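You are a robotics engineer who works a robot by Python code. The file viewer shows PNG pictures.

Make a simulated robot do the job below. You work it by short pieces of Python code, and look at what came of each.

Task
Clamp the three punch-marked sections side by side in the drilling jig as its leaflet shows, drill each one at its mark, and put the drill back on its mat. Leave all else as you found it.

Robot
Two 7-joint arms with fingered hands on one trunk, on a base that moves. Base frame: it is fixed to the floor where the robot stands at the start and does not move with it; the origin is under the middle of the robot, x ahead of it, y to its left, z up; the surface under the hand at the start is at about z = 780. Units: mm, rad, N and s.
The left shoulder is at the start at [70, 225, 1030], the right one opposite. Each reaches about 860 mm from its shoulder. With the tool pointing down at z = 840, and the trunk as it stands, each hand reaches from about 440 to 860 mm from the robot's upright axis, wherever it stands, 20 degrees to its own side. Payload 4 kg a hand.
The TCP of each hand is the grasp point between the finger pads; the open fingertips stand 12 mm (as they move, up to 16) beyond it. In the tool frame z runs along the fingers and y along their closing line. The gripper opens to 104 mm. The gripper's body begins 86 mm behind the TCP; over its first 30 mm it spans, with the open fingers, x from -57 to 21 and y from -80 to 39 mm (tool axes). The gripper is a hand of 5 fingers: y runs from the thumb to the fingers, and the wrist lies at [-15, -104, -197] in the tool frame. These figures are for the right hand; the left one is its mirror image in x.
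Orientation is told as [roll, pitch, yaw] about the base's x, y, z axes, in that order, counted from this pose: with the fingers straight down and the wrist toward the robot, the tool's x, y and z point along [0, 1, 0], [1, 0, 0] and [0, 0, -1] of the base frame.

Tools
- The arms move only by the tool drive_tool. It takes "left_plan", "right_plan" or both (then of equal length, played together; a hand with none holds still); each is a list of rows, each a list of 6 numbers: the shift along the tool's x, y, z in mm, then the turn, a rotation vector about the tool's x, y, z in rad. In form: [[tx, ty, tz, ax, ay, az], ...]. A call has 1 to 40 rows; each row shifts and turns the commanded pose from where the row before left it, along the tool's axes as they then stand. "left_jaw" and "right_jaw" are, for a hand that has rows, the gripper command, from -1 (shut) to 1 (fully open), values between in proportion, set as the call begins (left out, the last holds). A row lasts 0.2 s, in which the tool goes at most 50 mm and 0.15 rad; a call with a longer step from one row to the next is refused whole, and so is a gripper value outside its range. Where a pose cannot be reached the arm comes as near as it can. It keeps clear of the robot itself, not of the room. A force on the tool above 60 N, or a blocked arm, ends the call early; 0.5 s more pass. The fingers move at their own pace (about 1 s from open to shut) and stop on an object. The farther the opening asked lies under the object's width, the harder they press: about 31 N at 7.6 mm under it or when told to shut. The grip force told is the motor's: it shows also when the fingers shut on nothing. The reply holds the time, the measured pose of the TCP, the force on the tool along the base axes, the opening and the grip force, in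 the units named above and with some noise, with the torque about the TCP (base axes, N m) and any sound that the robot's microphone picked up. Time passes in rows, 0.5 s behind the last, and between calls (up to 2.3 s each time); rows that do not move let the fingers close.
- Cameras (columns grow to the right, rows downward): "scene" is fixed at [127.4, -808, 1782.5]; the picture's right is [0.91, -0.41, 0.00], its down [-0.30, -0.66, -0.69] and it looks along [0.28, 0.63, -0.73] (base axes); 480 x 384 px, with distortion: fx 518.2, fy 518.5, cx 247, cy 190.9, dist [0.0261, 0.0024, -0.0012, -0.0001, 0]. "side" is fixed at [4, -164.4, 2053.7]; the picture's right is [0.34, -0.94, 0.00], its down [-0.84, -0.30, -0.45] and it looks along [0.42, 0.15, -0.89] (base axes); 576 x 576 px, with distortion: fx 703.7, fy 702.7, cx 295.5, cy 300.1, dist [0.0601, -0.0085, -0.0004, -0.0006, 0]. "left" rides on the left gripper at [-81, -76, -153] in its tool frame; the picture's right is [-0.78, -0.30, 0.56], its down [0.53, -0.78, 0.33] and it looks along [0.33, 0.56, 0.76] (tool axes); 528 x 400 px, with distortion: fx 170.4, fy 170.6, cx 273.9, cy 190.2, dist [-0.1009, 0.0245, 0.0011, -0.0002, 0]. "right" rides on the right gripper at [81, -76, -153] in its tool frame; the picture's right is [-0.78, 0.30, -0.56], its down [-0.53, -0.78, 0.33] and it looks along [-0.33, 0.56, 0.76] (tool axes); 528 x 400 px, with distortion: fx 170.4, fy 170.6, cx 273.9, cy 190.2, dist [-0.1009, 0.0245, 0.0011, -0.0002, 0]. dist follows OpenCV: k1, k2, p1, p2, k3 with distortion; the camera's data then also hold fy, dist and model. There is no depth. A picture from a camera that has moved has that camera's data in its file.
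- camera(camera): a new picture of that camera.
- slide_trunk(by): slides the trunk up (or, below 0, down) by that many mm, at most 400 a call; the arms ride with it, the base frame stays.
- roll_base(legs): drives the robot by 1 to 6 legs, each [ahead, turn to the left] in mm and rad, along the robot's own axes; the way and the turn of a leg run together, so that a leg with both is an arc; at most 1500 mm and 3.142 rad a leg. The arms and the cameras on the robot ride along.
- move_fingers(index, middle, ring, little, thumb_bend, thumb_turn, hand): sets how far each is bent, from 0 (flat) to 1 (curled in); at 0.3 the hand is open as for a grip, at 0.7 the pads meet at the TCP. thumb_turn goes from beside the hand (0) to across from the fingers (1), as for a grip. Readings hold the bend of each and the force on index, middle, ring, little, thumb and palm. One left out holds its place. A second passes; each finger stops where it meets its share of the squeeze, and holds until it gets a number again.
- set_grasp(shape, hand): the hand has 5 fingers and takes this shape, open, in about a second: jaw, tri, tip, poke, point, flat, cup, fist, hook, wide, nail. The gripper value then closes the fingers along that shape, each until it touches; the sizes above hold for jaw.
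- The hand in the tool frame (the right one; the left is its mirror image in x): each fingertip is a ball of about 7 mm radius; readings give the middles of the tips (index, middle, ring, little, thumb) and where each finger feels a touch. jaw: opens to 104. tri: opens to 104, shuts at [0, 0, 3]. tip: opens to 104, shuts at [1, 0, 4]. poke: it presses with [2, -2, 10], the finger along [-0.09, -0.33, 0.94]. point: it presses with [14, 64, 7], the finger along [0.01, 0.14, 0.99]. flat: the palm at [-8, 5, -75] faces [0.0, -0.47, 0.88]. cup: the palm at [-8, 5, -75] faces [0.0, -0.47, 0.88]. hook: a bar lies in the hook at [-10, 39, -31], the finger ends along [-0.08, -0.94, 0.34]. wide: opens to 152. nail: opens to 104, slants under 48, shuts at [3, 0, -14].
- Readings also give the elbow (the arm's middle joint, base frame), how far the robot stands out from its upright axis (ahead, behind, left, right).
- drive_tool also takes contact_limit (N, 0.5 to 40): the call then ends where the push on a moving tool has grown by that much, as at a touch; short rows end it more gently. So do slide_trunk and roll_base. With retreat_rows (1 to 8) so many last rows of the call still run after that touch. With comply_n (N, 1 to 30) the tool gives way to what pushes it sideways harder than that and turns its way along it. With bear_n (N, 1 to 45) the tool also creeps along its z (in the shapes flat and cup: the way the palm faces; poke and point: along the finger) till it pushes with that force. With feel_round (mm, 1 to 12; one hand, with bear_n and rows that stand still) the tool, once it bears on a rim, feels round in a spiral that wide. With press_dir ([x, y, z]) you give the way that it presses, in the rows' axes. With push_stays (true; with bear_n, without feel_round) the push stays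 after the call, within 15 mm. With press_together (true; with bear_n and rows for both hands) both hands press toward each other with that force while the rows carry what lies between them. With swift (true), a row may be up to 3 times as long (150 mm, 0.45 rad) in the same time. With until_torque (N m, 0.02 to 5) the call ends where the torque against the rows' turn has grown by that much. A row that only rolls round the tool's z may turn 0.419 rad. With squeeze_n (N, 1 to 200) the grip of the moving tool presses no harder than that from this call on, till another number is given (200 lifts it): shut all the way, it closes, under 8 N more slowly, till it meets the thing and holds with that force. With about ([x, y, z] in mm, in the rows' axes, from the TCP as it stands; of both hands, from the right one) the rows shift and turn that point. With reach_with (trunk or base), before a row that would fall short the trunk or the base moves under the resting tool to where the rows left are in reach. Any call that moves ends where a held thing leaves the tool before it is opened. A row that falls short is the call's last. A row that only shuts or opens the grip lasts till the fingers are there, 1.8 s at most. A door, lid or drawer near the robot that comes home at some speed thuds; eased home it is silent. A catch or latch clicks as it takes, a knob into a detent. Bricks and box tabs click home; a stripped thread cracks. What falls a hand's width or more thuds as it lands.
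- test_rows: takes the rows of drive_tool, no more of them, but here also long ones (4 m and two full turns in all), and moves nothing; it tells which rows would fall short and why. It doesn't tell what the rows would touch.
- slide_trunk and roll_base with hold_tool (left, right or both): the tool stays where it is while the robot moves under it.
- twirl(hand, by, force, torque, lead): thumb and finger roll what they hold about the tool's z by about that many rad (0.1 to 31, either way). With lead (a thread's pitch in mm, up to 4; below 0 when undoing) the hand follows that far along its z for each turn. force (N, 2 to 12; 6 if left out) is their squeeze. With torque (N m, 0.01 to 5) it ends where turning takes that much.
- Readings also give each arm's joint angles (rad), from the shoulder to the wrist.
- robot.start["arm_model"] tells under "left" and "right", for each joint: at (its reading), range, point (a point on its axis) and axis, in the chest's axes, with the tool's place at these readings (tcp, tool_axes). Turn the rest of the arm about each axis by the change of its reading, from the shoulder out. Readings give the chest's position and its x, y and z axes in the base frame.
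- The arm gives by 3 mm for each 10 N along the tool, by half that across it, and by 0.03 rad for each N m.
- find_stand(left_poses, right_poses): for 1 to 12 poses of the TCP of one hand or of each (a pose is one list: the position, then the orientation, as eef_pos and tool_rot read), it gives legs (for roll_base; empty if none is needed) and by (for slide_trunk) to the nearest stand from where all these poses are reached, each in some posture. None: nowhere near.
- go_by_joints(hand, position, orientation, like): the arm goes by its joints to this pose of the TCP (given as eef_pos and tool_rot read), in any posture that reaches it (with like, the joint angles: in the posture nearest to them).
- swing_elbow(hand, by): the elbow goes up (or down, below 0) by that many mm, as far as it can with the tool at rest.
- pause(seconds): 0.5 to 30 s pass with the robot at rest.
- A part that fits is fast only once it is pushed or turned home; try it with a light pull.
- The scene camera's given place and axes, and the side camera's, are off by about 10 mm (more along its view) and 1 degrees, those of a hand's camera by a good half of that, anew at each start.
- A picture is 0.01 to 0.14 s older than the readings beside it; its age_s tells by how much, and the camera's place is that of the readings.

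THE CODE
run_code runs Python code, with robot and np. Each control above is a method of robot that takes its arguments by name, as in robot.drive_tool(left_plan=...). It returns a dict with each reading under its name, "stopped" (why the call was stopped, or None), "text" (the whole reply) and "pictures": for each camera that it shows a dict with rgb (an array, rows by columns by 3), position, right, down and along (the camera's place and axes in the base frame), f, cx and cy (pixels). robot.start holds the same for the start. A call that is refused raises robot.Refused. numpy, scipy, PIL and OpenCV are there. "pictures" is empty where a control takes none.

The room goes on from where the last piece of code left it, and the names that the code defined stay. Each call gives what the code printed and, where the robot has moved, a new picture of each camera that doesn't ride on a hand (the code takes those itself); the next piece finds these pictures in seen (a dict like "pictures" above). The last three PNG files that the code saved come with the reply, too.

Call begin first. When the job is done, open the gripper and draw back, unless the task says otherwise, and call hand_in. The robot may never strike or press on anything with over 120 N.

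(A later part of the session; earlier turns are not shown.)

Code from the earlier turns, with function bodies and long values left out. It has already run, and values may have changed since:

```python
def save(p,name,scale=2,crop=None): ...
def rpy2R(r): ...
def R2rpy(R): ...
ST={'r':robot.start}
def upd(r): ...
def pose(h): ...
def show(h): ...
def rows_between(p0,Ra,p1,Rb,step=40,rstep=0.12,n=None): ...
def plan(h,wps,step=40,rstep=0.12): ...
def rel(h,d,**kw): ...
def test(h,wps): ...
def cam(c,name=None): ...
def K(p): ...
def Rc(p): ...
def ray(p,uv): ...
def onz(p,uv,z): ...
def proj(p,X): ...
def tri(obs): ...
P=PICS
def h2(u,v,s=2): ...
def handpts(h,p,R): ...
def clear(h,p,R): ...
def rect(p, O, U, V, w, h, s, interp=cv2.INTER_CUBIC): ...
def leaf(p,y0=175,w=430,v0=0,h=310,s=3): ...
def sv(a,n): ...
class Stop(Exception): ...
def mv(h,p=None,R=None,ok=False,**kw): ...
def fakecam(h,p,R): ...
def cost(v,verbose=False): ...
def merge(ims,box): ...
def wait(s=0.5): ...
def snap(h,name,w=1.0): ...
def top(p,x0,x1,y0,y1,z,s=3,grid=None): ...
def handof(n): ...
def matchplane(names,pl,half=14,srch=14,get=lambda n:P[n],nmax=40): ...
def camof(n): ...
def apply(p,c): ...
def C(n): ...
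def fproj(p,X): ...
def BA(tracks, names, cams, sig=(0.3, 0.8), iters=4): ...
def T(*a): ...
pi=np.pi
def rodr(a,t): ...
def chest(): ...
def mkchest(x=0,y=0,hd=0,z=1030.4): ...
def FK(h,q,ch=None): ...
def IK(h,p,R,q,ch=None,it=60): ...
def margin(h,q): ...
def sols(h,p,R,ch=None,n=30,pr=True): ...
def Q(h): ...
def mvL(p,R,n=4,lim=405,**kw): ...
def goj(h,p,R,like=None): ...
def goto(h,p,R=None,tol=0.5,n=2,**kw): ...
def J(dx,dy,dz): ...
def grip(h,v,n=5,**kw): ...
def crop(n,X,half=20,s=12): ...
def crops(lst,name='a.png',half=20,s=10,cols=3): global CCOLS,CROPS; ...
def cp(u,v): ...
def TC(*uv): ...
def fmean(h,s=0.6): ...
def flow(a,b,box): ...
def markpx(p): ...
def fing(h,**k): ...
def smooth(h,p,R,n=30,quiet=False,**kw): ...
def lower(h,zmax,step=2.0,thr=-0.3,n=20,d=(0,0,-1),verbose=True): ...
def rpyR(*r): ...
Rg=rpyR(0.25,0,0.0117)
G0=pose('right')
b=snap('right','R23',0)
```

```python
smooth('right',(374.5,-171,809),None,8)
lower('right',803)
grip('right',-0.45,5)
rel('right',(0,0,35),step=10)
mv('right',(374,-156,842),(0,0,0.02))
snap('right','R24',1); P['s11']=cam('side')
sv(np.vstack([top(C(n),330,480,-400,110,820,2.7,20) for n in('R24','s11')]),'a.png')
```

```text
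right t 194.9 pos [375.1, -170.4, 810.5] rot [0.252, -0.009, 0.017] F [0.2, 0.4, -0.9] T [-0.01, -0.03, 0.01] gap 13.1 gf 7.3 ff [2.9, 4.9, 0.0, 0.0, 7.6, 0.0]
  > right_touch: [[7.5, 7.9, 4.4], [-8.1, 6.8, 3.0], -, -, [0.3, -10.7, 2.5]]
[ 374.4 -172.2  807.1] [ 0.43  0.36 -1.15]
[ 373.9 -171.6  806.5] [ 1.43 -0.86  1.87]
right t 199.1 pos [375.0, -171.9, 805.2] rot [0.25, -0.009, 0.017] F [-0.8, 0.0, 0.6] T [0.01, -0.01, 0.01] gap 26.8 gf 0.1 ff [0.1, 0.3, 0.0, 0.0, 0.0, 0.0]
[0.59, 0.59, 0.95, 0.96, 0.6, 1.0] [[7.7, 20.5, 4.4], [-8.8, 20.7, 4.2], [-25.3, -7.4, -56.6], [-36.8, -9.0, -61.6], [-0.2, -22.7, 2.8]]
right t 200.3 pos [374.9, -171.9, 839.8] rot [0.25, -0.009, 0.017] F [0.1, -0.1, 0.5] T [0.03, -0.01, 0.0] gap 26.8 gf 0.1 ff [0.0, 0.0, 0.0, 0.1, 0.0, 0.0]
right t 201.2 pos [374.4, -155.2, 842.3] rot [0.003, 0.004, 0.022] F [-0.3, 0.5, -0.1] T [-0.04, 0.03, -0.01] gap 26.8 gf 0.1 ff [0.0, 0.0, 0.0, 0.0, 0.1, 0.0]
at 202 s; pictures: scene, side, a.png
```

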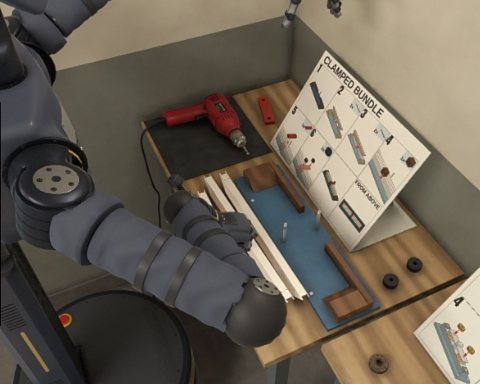

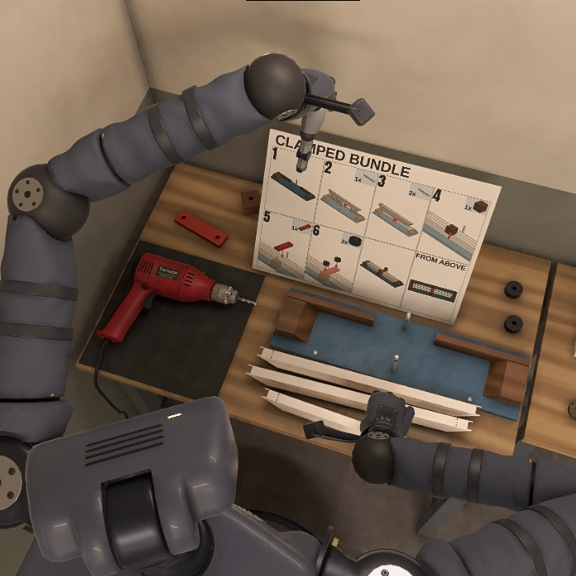

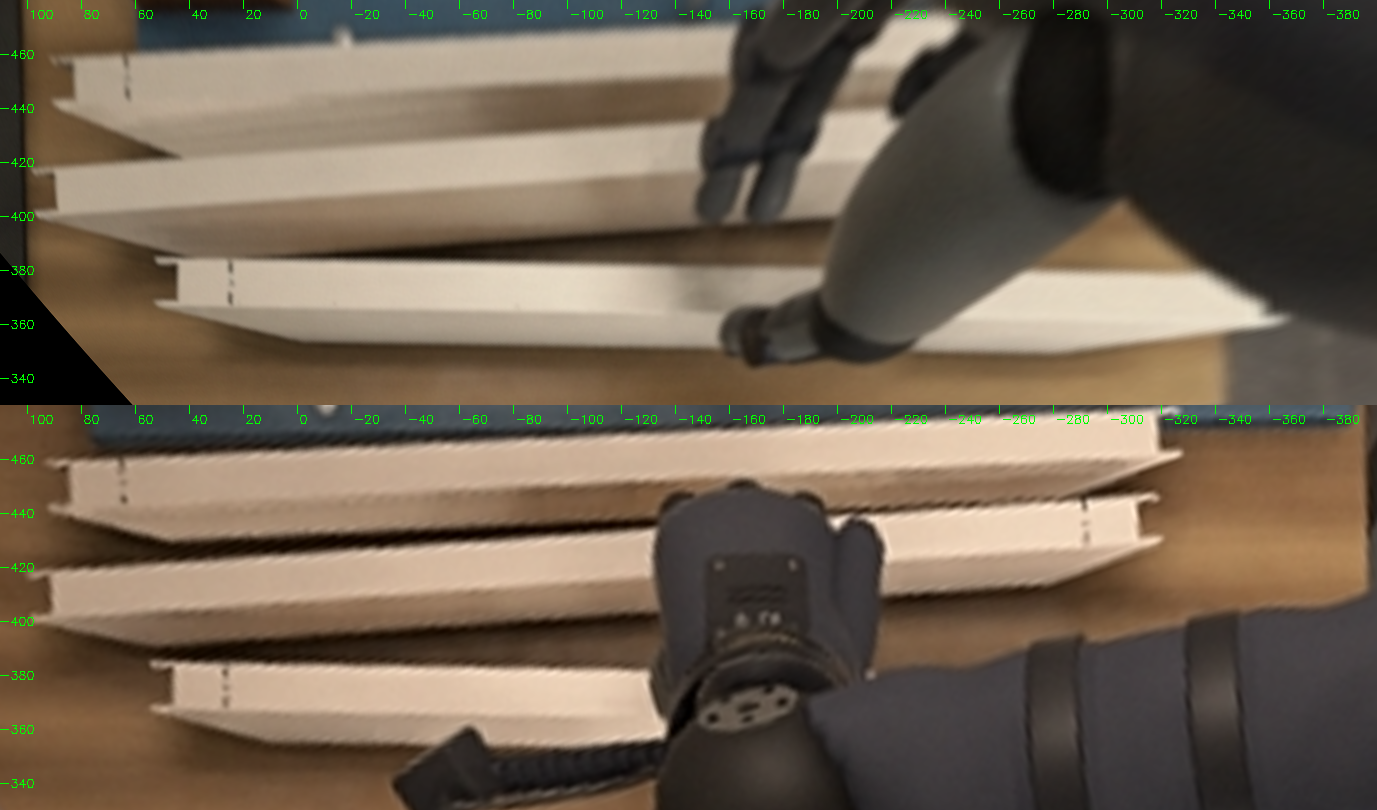

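```python
def pick(x,y,z,R,sq=7):
    goto('right',(x,y,z+22),R)
    mv('right',(x,y,z),R,step=6,contact_limit=4,quiet=True)
    goto('right',(x,y,z),R)
    grip('right',-1,9,squeeze_n=sq)
def liftcheck(tag,x0,x1,dz=25):
    global G0
    snap('right','R'+tag+'a',0.5); G0=pose('right')
    smooth('right',G0[0]+[0,0,dz],None,6,quiet=True)
    for i in range(3):
        r=wait(0.8); print(r['time'],r['right_eef_pos'],r['right_fingertips'][0],r['right_finger forces'],r['right_mean force'])
    b=snap('right','R'+tag+'b',0); P['s'+tag]=cam('side'); z=820+pose('right')[0][2]-G0[0][2]
    sv(np.vstack([top(C('R'+tag+'a'),x0,x1,-400,110,820,2.7,20),top(C('R'+tag+'b'),x0,x1,-400,110,z,2.7,20),top(C('s'+tag),x0,x1,-400,110,z,2.7,20)]),'a.png')
pick(374,-156.5,813.5,rpyR(0,0,-0.016))
liftcheck('25',330,430)
```

```text
right t 205.1 pos [374.2, -154.9, 835.3] rot [-0.001, 0.007, -0.011] F [0.7, 0.2, -0.8] T [-0.01, 0.03, 0.0] gap 26.8 gf 0.0 ff [0.0, 0.0, 0.1, 0.0, 0.0, 0.0]
right t 209.3 pos [373.8, -156.4, 814.5] rot [0.001, -0.002, -0.014] F [-0.1, 0.0, -0.1] T [0.03, -0.01, -0.03] gap 26.8 gf 0.0 ff [0.1, 0.0, 0.0, 0.0, 0.0, 0.0]
right t 211.9 pos [373.9, -156.5, 814.6] rot [0.001, -0.002, -0.014] F [0.0, 0.5, -1.0] T [0.01, -0.01, 0.0] gap 12.7 gf 7.3 ff [3.2, 3.5, 0.1, 0.0, 6.8, 0.1]
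  > right_touch: [[8.0, 7.7, 4.0], [-8.5, 7.7, 3.5], -, -, [-0.2, -10.4, 3.2]]
[0.65, 0.65, 1.0, 1.0, 0.65, 1.0] [[9.2, 12.7, 4.1], [-8.5, 13.1, 4.9], [-24.5, -4.3, -63.6], [-36.5, -5.7, -70.0], [0.8, -15.0, 2.9]]
214.8 [373.5, -155.6, 841.3] [9.2, 12.7, 4.1] [3.3, 3.4, 0.0, 0.0, 6.8, 0.0] [0.12, -0.03, -1.29]
215.6 [373.5, -155.6, 841.3] [9.2, 12.7, 4.1] [3.6, 3.3, 0.1, 0.0, 6.7, 0.1] [0.22, 0.13, -1.49]
216.4 [373.5, -155.6, 841.3] [9.2, 12.7, 4.1] [3.6, 3.3, 0.0, 0.0, 6.8, 0.0] [0.26, 0.12, -1.8]
at 216 s; pictures: scene, side, a.png
```

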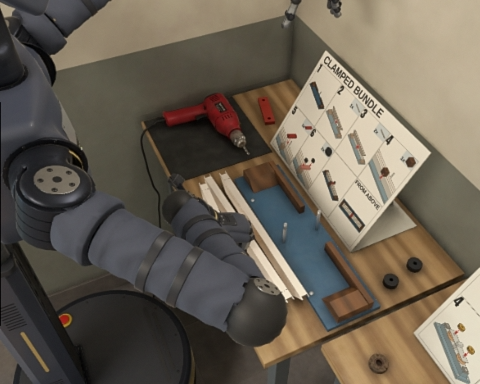

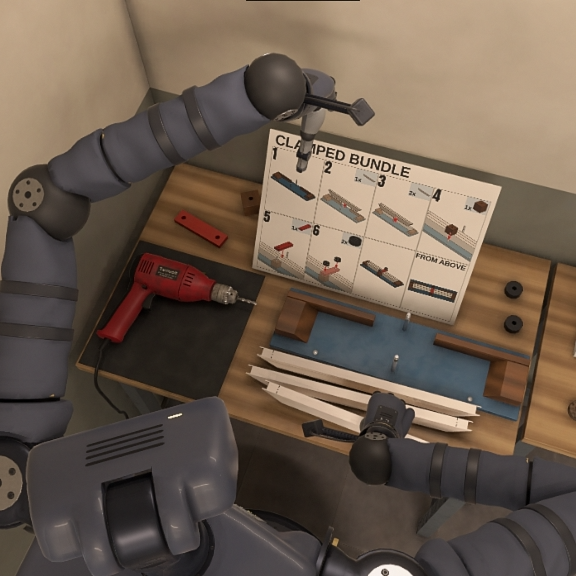

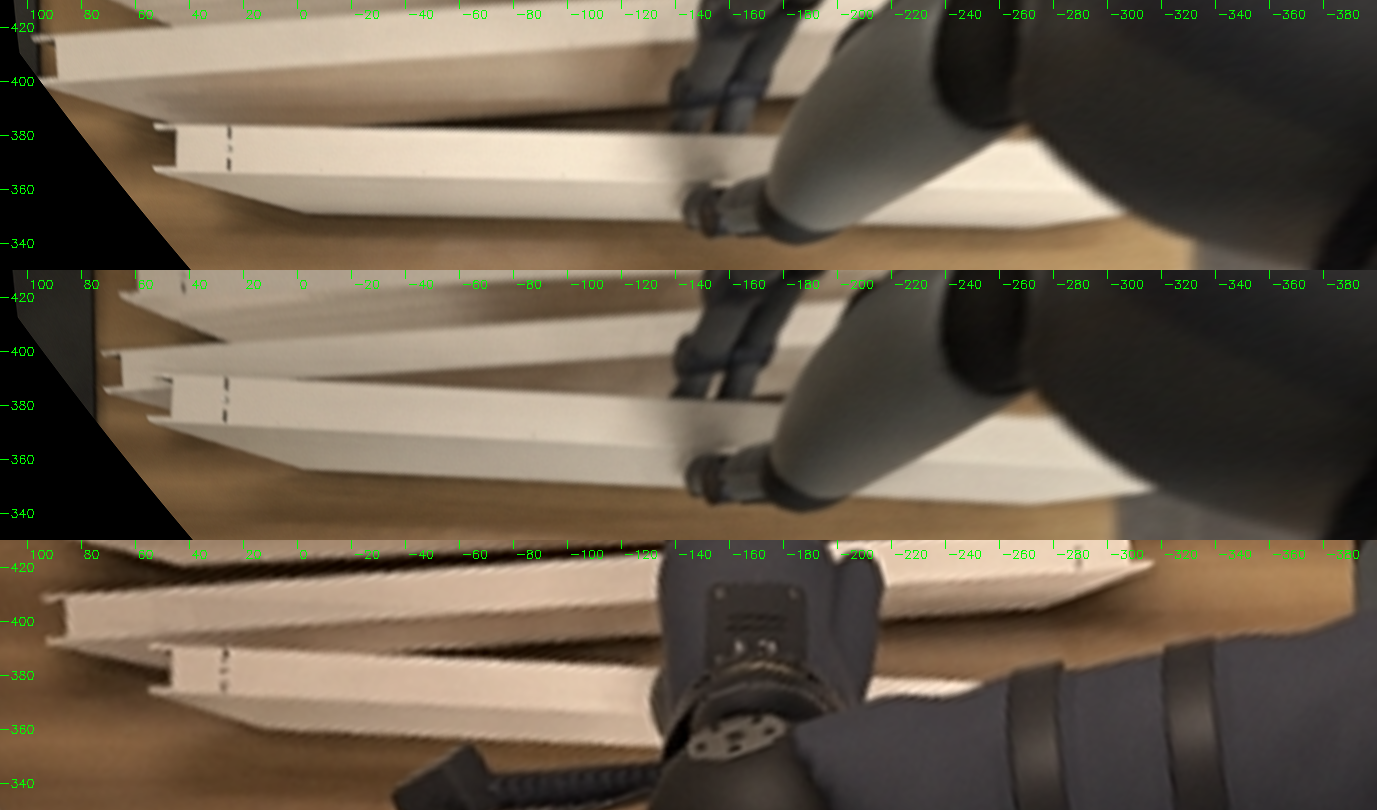

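```python
smooth('right',(400,-160,910),(0,0,0.054),14)
smooth('right',(544,-176.5,905),(0,0,0.054),16)
smooth('right',(544,-176.5,850),(0,0,0.054),12)
snap('right','R26',1); P['s12']=cam('side'); z=pose('right')[0][2]+5.4
sv(np.vstack([top(C(n),490,610,-400,80,z,2.9,20) for n in('R26','s12')]),'a.png')
```

```text
right t 219.4 pos [400.3, -157.9, 907.9] rot [0.001, 0.0, 0.045] F [0.2, 0.1, -2.1] T [0.03, 0.02, -0.02] gap 12.6 gf 6.8 ff [3.5, 3.6, 0.0, 0.1, 7.0, 0.0]
  > right_touch: [[8.9, 7.8, 3.8], [-8.8, 8.4, 4.3], -, -, [0.6, -9.6, 2.6]]
right t 223.0 pos [545.1, -178.3, 904.6] rot [-0.003, -0.004, 0.059] F [0.5, 1.0, -1.5] T [-0.03, 0.0, 0.05] gap 12.5 gf 6.9 ff [3.5, 3.6, 0.0, 0.0, 7.0, 0.1]
  > right_touch: [[8.5, 8.2, 3.7], [-8.7, 8.5, 3.8], -, -, [-0.3, -9.8, 2.7]]
right t 225.8 pos [544.2, -176.0, 851.6] rot [0.001, 0.009, 0.058] F [-0.7, 0.2, -1.7] T [0.01, -0.03, 0.0] gap 12.5 gf 6.6 ff [3.4, 3.6, 0.0, 0.0, 7.1, 0.0]
  > right_touch: [[9.4, 7.9, 3.6], [-9.1, 8.1, 3.6], -, -, [0.3, -10.3, 3.5]]
at 227 s; pictures: scene, side, a.png
```

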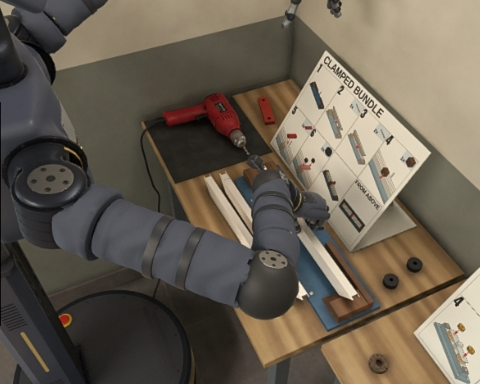

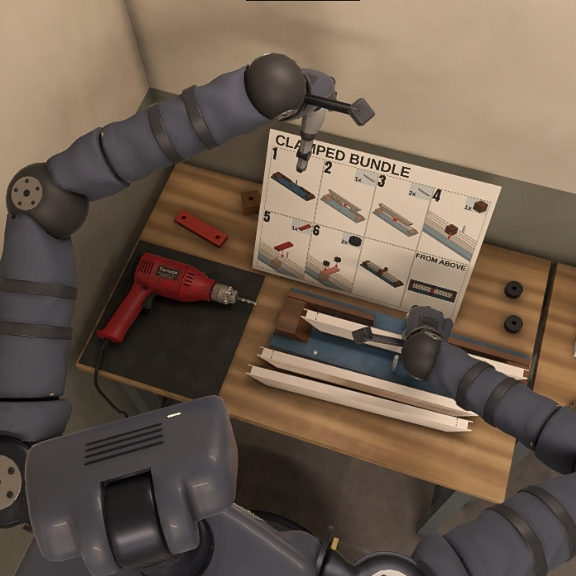

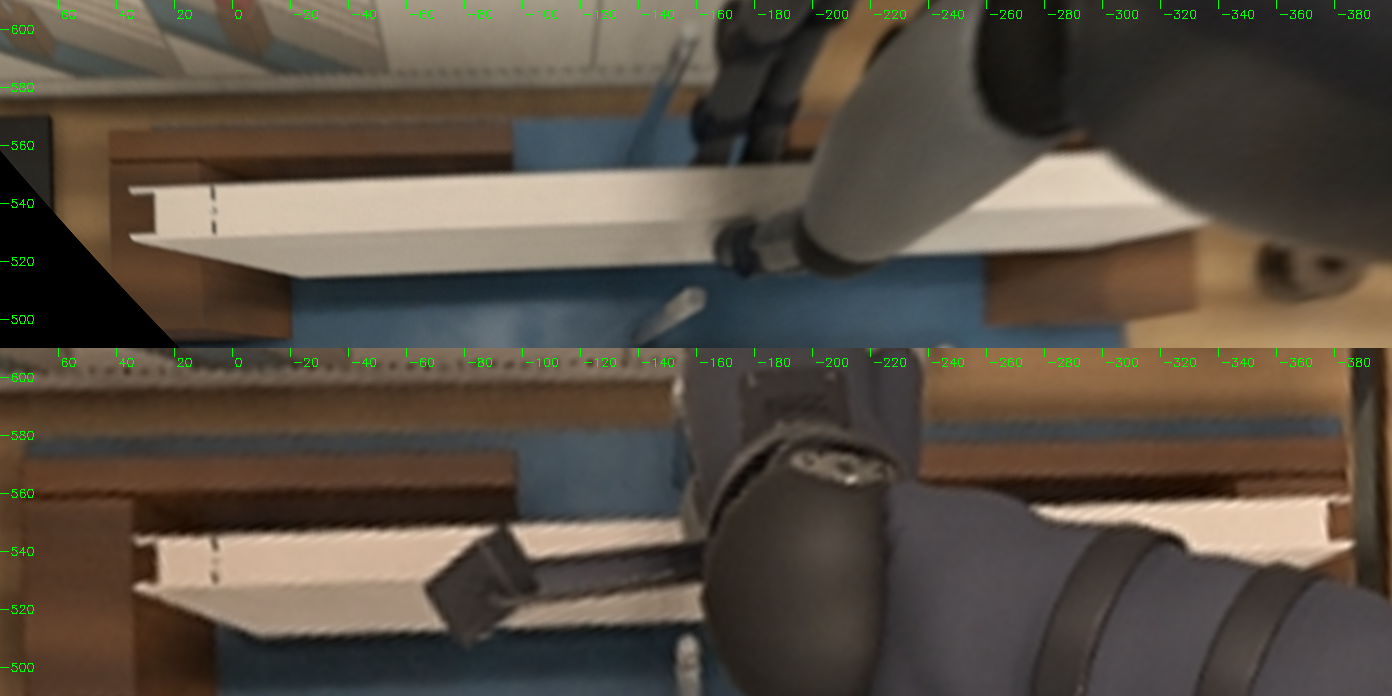

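```python
smooth('right',(544,-176,840),(0,0,0.043),6)
lower('right',830)
snap('right','R27',0)
grip('right',-0.5,5)
snap('right','R28',0)
rel('right',(0,-5,45),step=12)
snap('right','R29',1); P['s13']=cam('side')
sv(np.vstack([top(C(n),490,610,-400,80,832,2.9,20) for n in('R27','R28','R29','s13')]),'a.png')
```

```text
right t 228.5 pos [542.5, -174.8, 840.4] rot [-0.004, -0.001, 0.037] F [-0.4, 0.4, -0.9] T [0.0, -0.01, -0.03] gap 12.5 gf 7.1 ff [3.3, 3.7, 0.1, 0.0, 7.1, 0.0]
  > right_touch: [[9.4, 8.1, 3.4], [-9.1, 7.8, 4.3], -, -, [0.0, -9.5, 2.8]]
[ 542.6 -176.   837.6] [-0.16  0.47 -1.23]
[ 544.2 -175.   835.3] [ 0.2   0.42 -0.82]
[ 542.8 -174.4  834.7] [0.63 1.68 2.53]
right t 234.3 pos [542.9, -174.5, 834.5] rot [-0.004, -0.001, 0.037] F [-0.3, -0.3, 0.1] T [0.0, 0.0, -0.04] gap 24.1 gf 0.1 ff [0.0, 0.0, 0.0, 0.1, 0.1, 0.0]
[0.59, 0.6, 0.95, 0.96, 0.61, 1.0] [[8.5, 19.8, 3.5], [-9.4, 20.7, 3.6], [-24.8, -7.0, -56.2], [-37.0, -8.3, -62.2], [-0.3, -20.6, 3.5]]
right t 235.5 pos [541.7, -180.7, 876.2] rot [-0.004, -0.003, 0.037] F [-0.2, 1.1, 0.0] T [0.02, -0.01, -0.01] gap 24.1 gf 0.1 ff [0.1, 0.0, 0.0, 0.1, 0.0, 0.1]
at 237 s; pictures: scene, side, a.png
```

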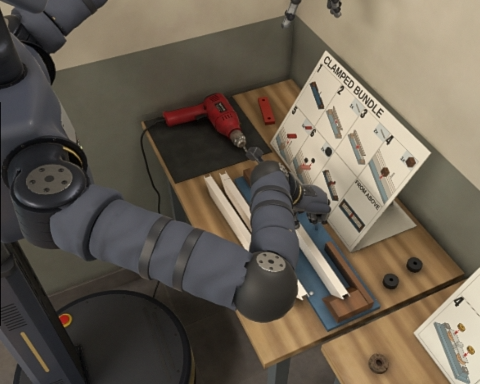

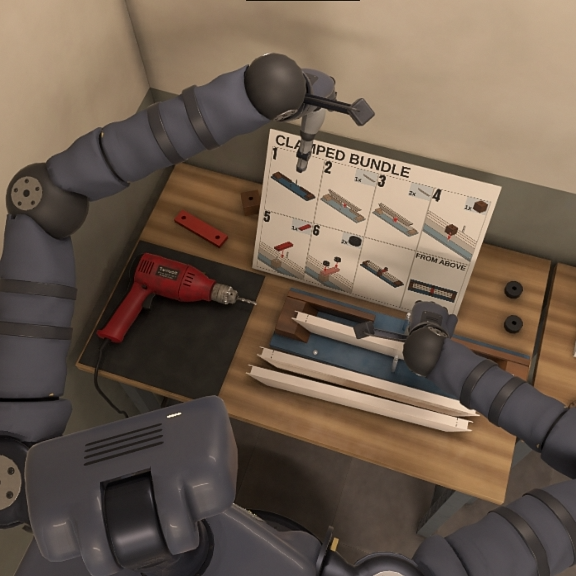

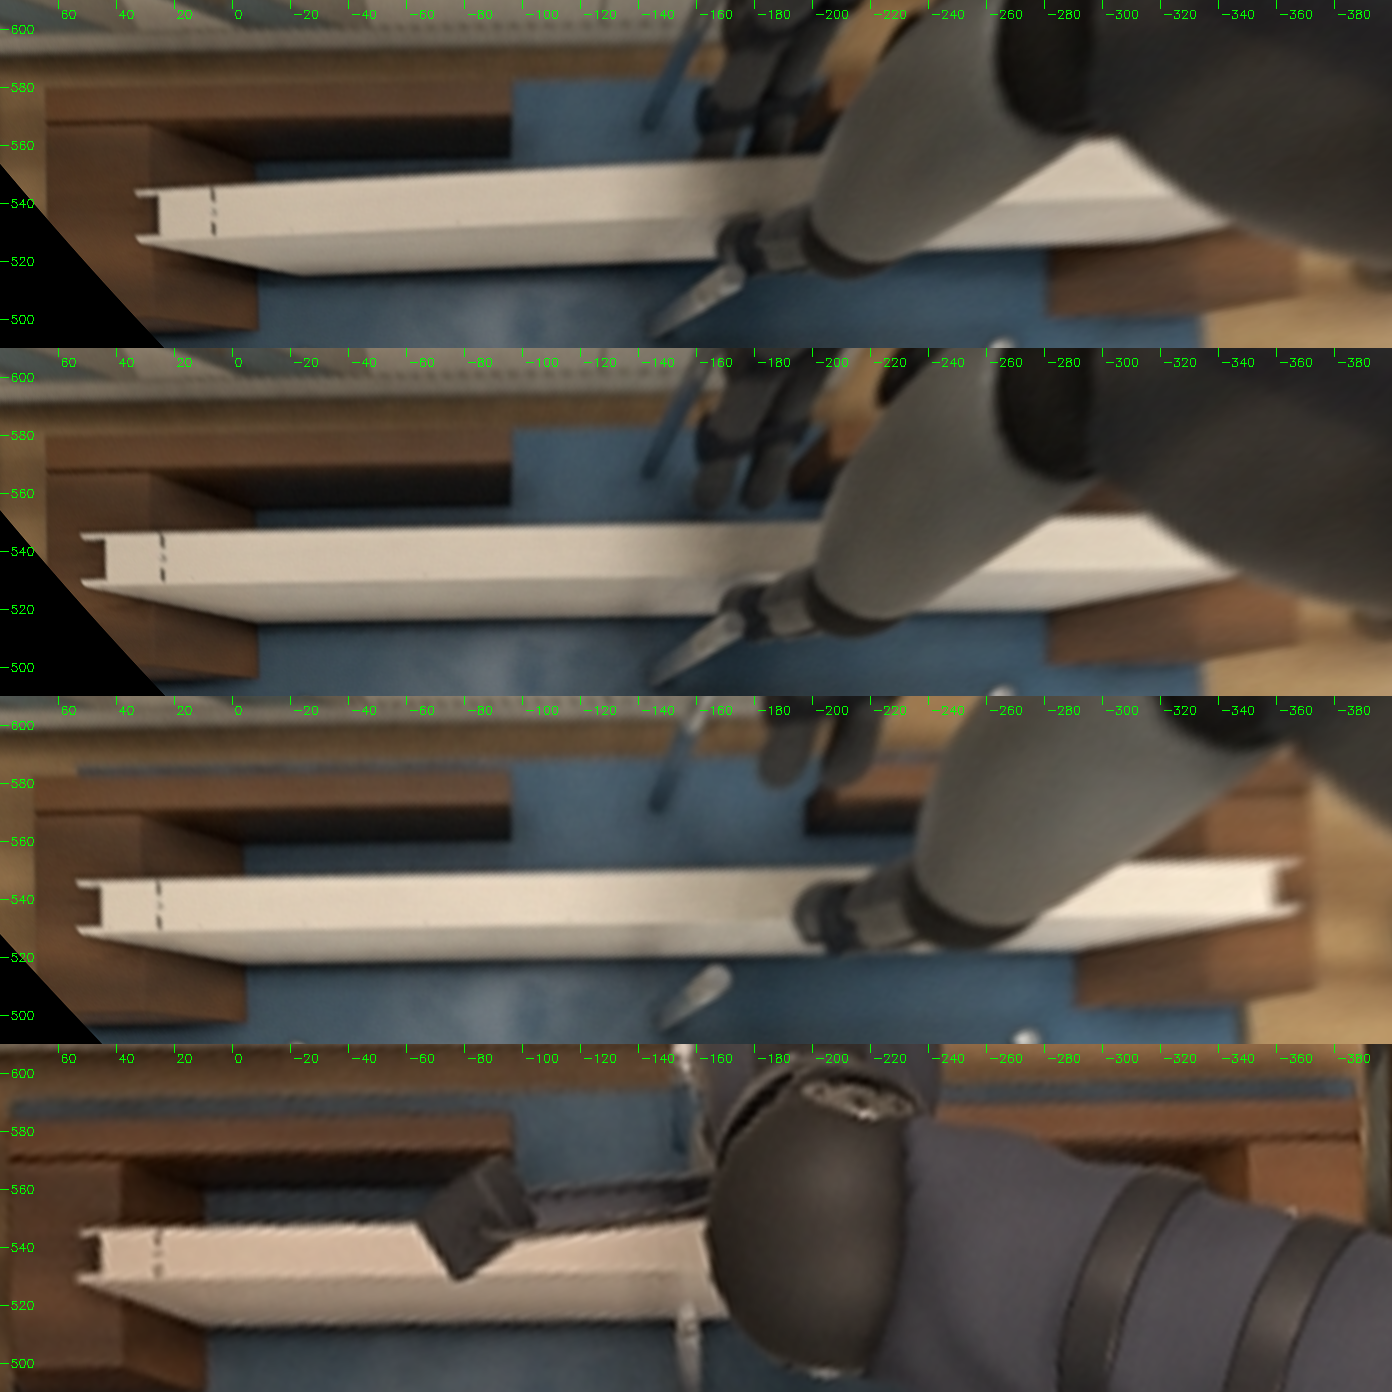

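```python
mv('right',(470,-200,920),(0,0,0))
r=upd(robot.set_grasp(shape='point',hand='right')); print(r['right_bend'],r['right_fingertips'])
save(snap('right','R30',0.5),'a.png',2)
P['c14']=cam('scene'); save(P['c14'],'b.png',7,(220,140,350,270))
r=upd(robot.set_grasp(shape='poke',hand='right')); print(r['right_bend'],r['right_fingertips'])
save(snap('right','R31',0.5),'c.png',2)
```

```text
right t 237.7 pos [470.1, -197.7, 923.6] rot [0.006, -0.009, 0.007] F [0.2, -0.2, 0.0] T [0.02, -0.01, -0.01] gap 24.2 gf 0.0 ff [0.0, 0.0, 0.1, 0.0, 0.1, 0.0]
[0.28, 0.96, 0.97, 0.95, 0.97, 0.58] [[13.6, 64.0, 0.0], [-9.4, -7.6, -51.8], [-24.6, -10.0, -59.5], [-36.8, -9.5, -60.0], [19.2, 32.5, -27.4]]
[0.71, 0.91, 0.92, 0.93, 1.0, 0.96] [[1.7, 3.0, 3.6], [-8.7, -2.9, -45.2], [-24.9, -6.9, -49.9], [-38.9, -9.0, -56.1], [9.6, 0.1, -39.4]]
at 242 s; pictures: scene, side, a.png, b.png, c.png
```

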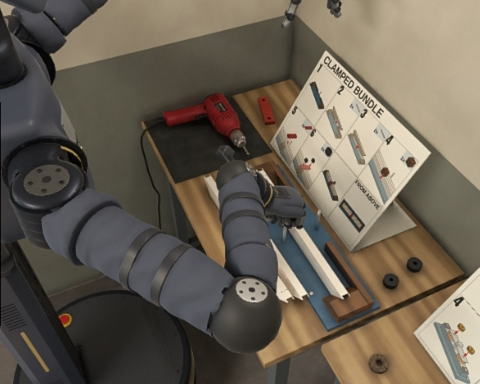

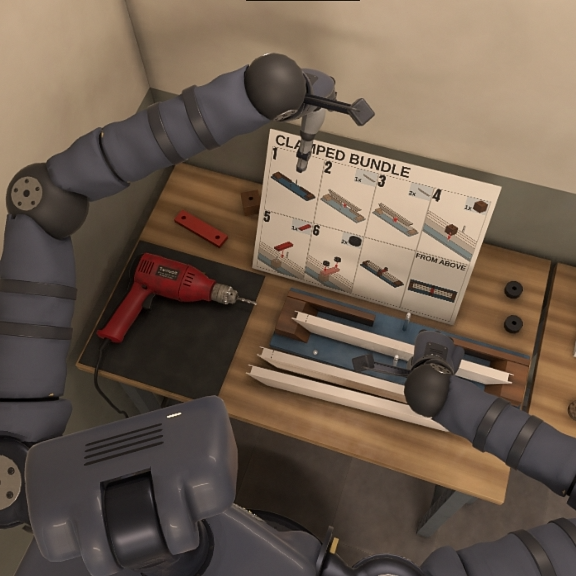

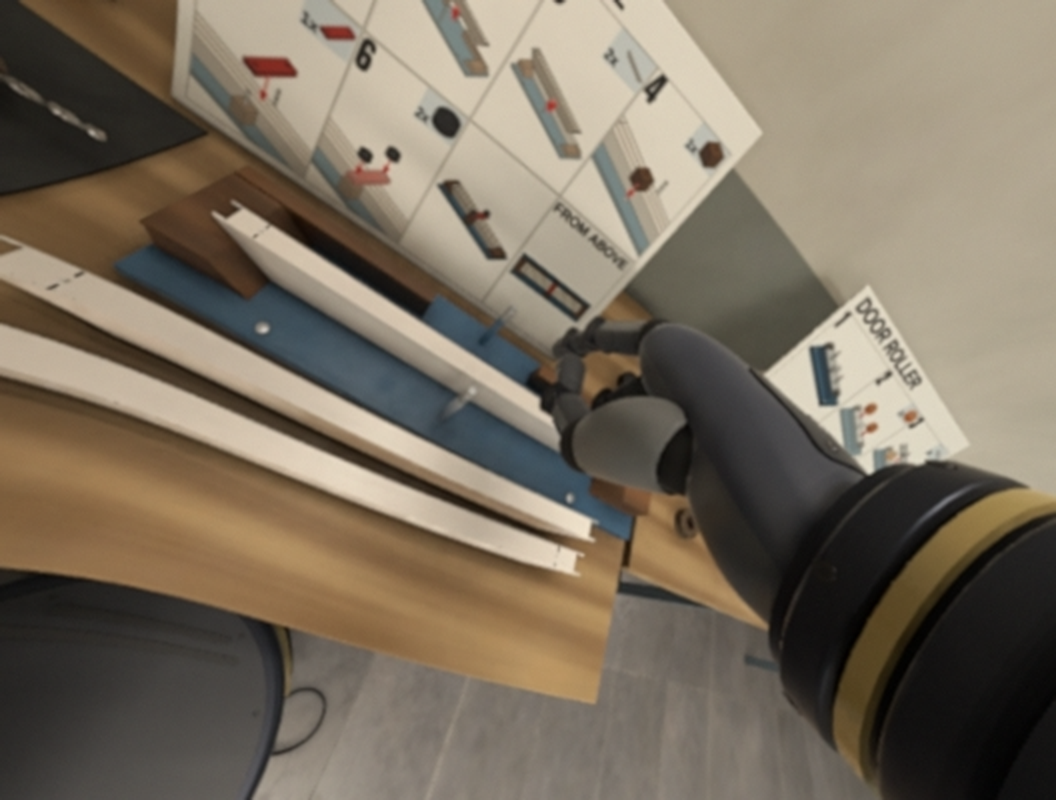

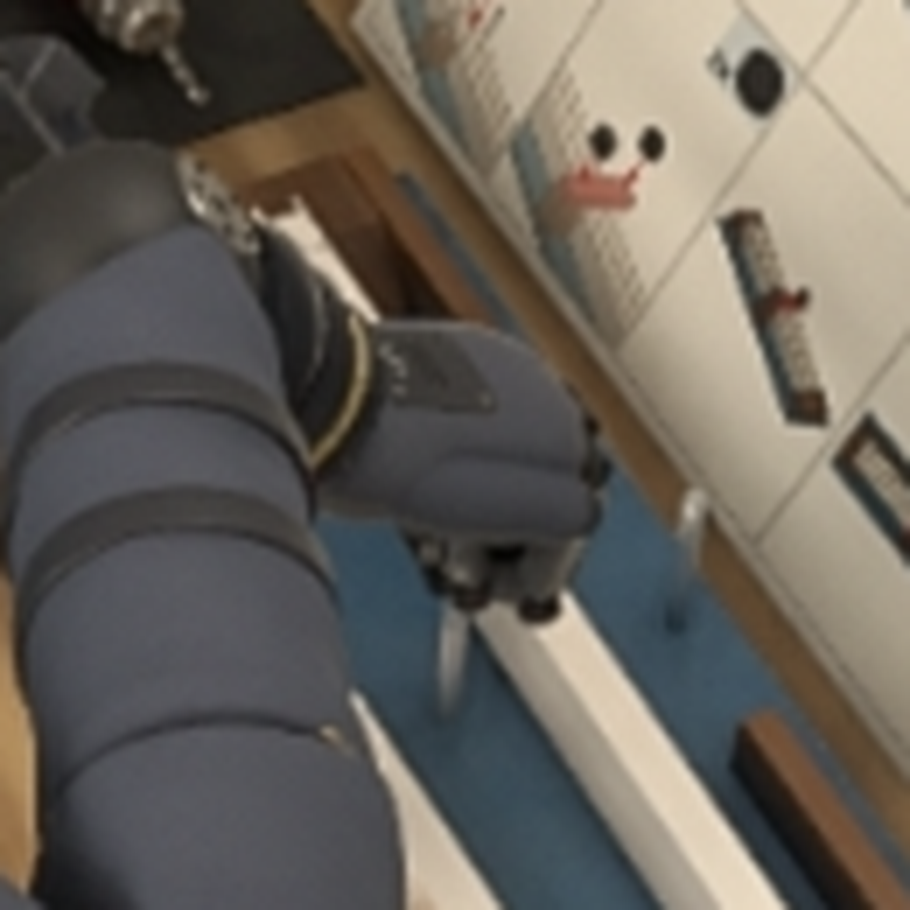

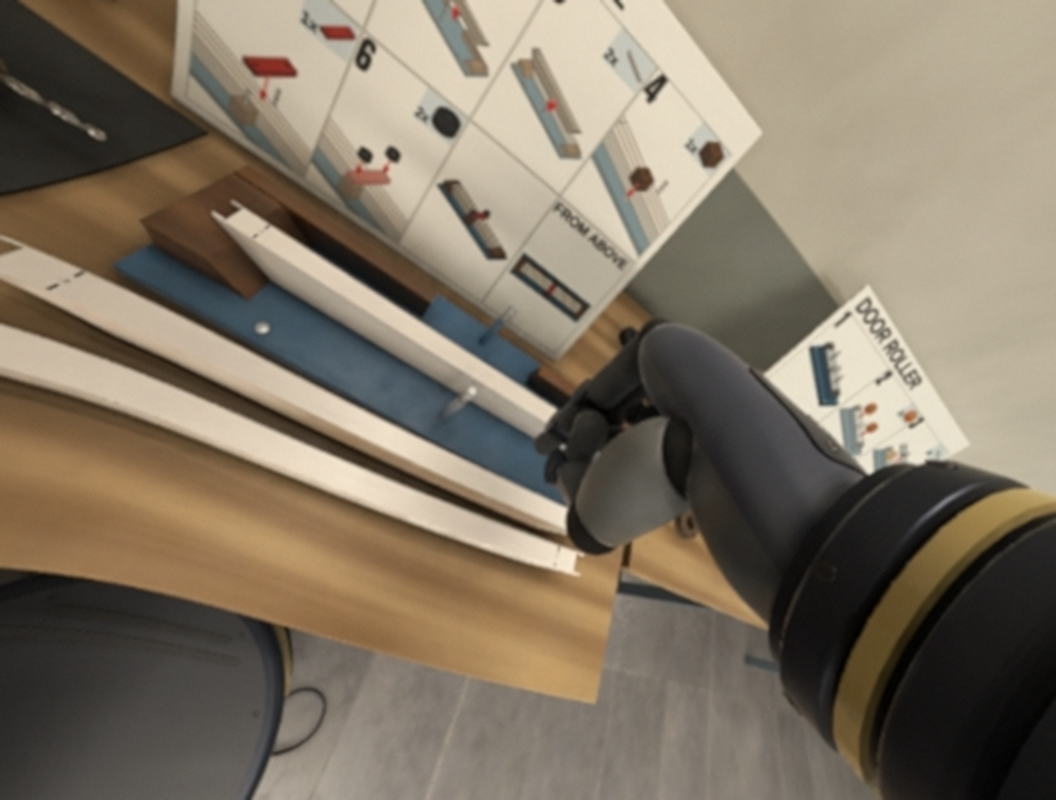

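```python
upd(robot.set_grasp(shape='point',hand='right'))
TIP=np.array([13.6,64,0])
def tcp_for(tip,R,off=None): return np.array(tip,float)-R@(TIP if off is None else off)
def tipnow(h='right',i=0): p,R=pose(h); return p+R@np.array(ST['r'][h+'_fingertips'][i])
Rp=rpyR(0,0,0.018)
goto('right',tcp_for((519,-181,850),Rp),Rp)
mv('right',tcp_for((519,-181,811),Rp),Rp,step=6,contact_limit=3); print(tipnow())
r=mv('right',tcp_for((560,-180.3,811),Rp),Rp,step=3,contact_limit=3,ok=True); print(tipnow())
snap('right','R32',0.5); show('right')
rel('right',(-8,0,0),quiet=True); rel('right',(0,0,70))
snap('right','R33',1); P['s15']=cam('side')
sv(np.vstack([top(C(n),490,610,-400,80,832,2.9,20) for n in('R32','R33','s15')]),'a.png')
```

```text
right t 246.6 pos [454.5, -196.0, 848.8] rot [-0.003, 0.0, 0.023] F [-0.5, -0.1, -0.6] T [-0.01, -0.03, 0.01] gap 0.2 gf 0.0 ff [0.0, 0.1, 0.0, 0.0, 0.1, 0.0]
right t 248.5 pos [456.8, -194.9, 812.8] rot [-0.006, -0.001, 0.021] F [0.9, 0.1, 0.8] T [0.01, -0.01, 0.01] gap 0.2 gf 0.1 ff [0.1, 0.1, 0.0, 0.0, 0.0, 0.1]
[ 519.981 -179.069  812.876]
right t 251.7 pos [494.7, -198.0, 810.1] rot [0.006, 0.002, 0.016] F [-1.4, 1.1, 0.3] T [0.0, -0.04, 0.07] gap 96.1 gf 0.2 ff [1.7, 0.0, 0.0, 0.1, 0.0, 0.0]
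  > right_touch: [[10.0, 69.1, -2.9], -, -, -, -]
[ 556.275 -183.319  810.959]
right t 252.2 pos [495.1, -198.3, 810.2] rot [0.006, 0.0, 0.016] F [-1.9, -0.7, 0.0] T [0.03, -0.02, 0.02] gap 96.1 gf 0.0 ff [2.3, 0.0, 0.1, 0.1, 0.1, 0.0]
  > right_touch: [[10.0, 68.7, -3.0], -, -, -, -]
right t 253.9 pos [486.1, -199.1, 881.9] rot [0.007, 0.004, 0.014] F [-0.5, 0.8, 0.5] T [0.0, 0.03, 0.0] gap 95.9 gf 0.1 ff [0.0, 0.1, 0.0, 0.1, 0.0, 0.0]
at 255 s; pictures: scene, side, a.png
```

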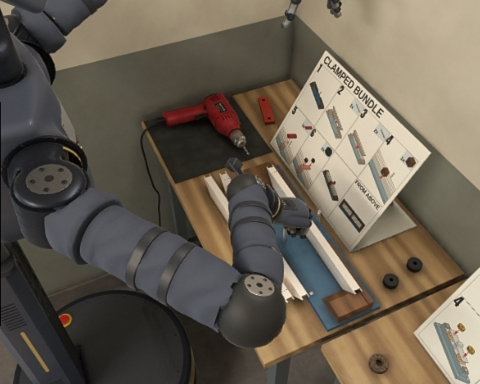

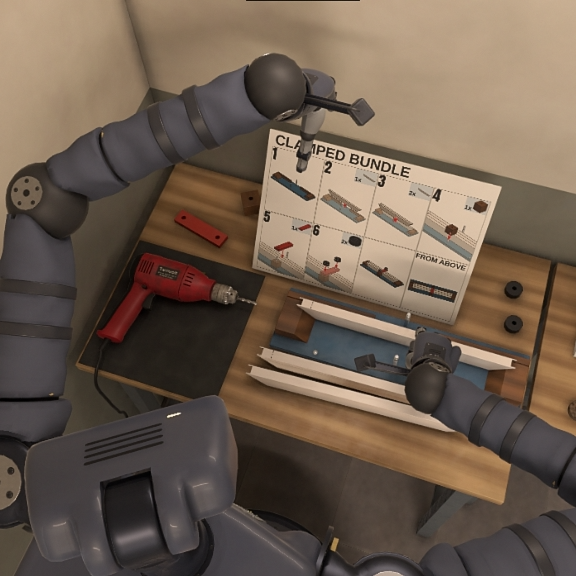

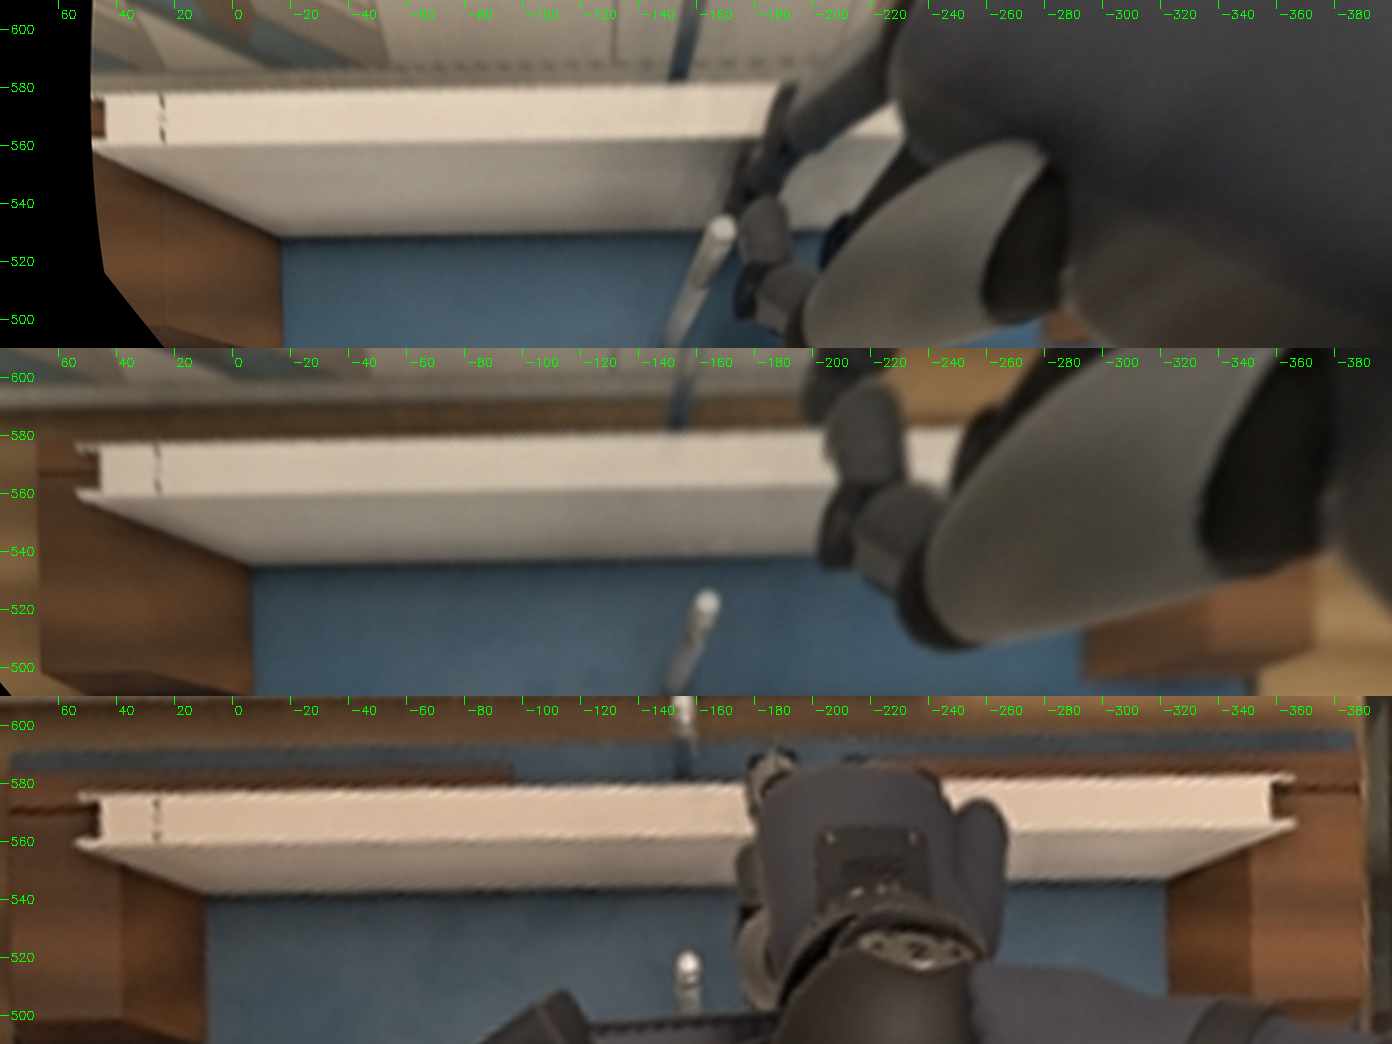

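```python
mv('right',(470,-160,915),None)
upd(robot.set_grasp(shape='tri',hand='right')); grip('right',-0.45,5)
test('right',[((450,-140,910),(0,0,1.57)),((417,-110,870),(0,0,pi+0.07)),((417,-110,812),None)])
mv('right',(450,-140,910),(0,0,1.7)); mv('right',(417,-110,860),(0,0,pi+0.07)); print(Q('right'))
snap('right','R34',1); P['s16']=cam('side')
sv(np.vstack([top(C(n),380,490,-350,110,820,3,20) for n in('R34','s16')]),'a.png')
```

```text
right t 255.9 pos [469.4, -159.1, 914.2] rot [0.008, 0.002, 0.014] F [-0.6, -0.5, -0.3] T [0.02, 0.01, 0.01] gap 95.9 gf 0.1 ff [0.0, 0.0, 0.0, 0.0, 0.0, 0.0]
right t 259.5 pos [469.6, -159.1, 914.2] rot [0.007, 0.002, 0.014] F [0.0, 0.0, -1.0] T [-0.02, 0.0, -0.02] gap 29.2 gf 0.1 ff [0.0, 0.0, 0.0, 0.1, 0.1, 0.1]
[0.59, 0.59, 0.95, 0.96, 0.58, 1.0] [[8.1, 21.7, 4.2], [-8.5, 21.4, 4.0], [-24.5, -7.7, -54.7], [-36.3, -8.1, -61.2], [0.5, -21.2, 3.3]]
every row is in reach
right fingertips at the last pose, as now bent (base frame): [[397.0, -119.0, 807.0], [396.0, -102.0, 807.0], [423.0, -84.0, 866.0], [423.0, -73.0, 872.0], [440.0, -108.0, 808.0]]
right t 263.0 pos [451.3, -139.5, 910.3] rot [-0.002, -0.002, 1.701] F [-0.8, -0.1, 0.3] T [-0.02, 0.01, 0.0] gap 29.1 gf 0.1 ff [0.0, 0.0, 0.1, 0.1, 0.1, 0.0]
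right t 266.1 pos [415.8, -108.9, 858.3] rot [-0.001, 0.0, -3.068] F [-0.3, 0.2, -0.6] T [-0.02, 0.0, 0.03] gap 29.1 gf 0.0 ff [0.1, 0.1, 0.1, 0.0, 0.0, 0.0]
[ 1.484  0.417 -1.892  1.524  2.056 -1.567 -2.189]
at 267 s; pictures: scene, side, a.png
```

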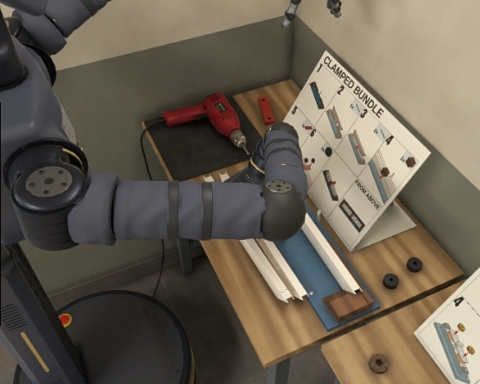

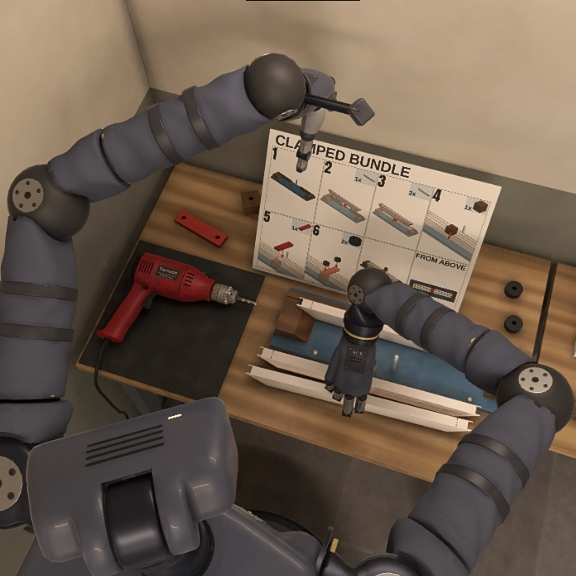

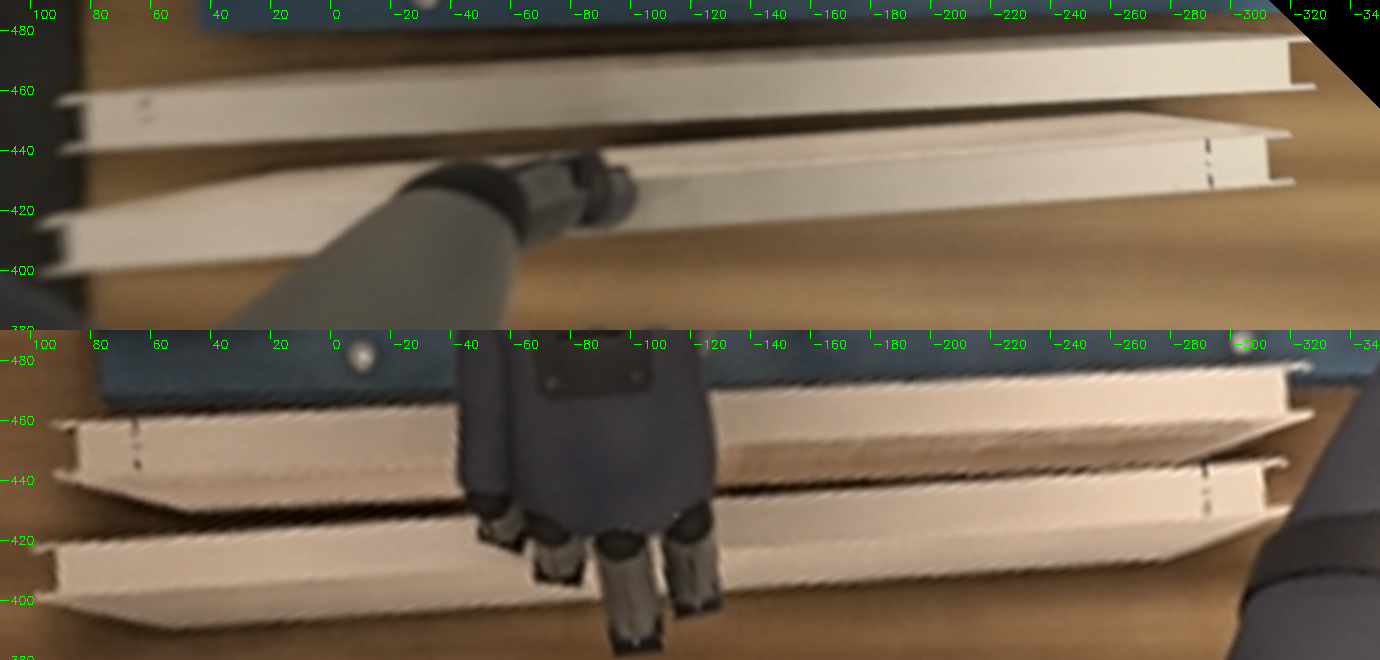

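```python
pick(418,-110.9,814,rpyR(0,0,pi+0.07))
liftcheck('35',380,490,dz=55)
```

```text
right t 270.4 pos [417.4, -109.6, 836.2] rot [-0.001, -0.005, -3.068] F [-0.5, -0.1, 0.5] T [-0.02, 0.0, 0.0] gap 29.1 gf 0.0 ff [0.1, 0.0, 0.0, 0.1, 0.0, 0.0]
right t 274.8 pos [418.3, -111.6, 814.4] rot [0.0, -0.003, -3.068] F [1.2, 0.2, 0.8] T [0.02, 0.0, 0.01] gap 29.0 gf 0.0 ff [0.1, 0.0, 0.0, 0.0, 0.5, 0.1]
  > right_touch: [-, -, -, -, [0.2, -29.0, -2.9]]
right t 277.8 pos [418.3, -111.7, 814.4] rot [0.0, -0.003, -3.068] F [0.2, -0.5, 0.4] T [0.01, 0.01, 0.01] gap 9.4 gf 6.9 ff [2.7, 5.2, 0.0, 0.1, 8.3, 0.0]
  > right_touch: [[7.9, 2.6, 4.0], [-8.5, 1.9, 3.5], -, -, [0.3, -15.3, 2.5]]
[0.7, 0.7, 1.0, 1.0, 0.6, 1.0] [[8.9, 6.9, 4.2], [-7.9, 6.4, 4.3], [-24.7, -6.0, -65.5], [-36.9, -5.1, -70.5], [-0.9, -20.8, 3.0]]
280.6 [418.6, -111.6, 867.7] [8.9, 7.9, 4.0] [2.8, 4.9, 0.0, 0.0, 7.6, 0.1] [0.14, -0.11, -1.46]
281.4 [418.6, -111.6, 867.7] [8.9, 7.9, 4.0] [2.9, 4.9, 0.1, 0.0, 7.6, 0.0] [0.06, 0.14, -1.44]
282.2 [418.6, -111.6, 867.7] [8.9, 7.9, 4.0] [2.7, 4.9, 0.0, 0.1, 7.6, 0.0] [-0.13, -0.15, -1.61]
at 282 s; pictures: scene, side, a.png
```

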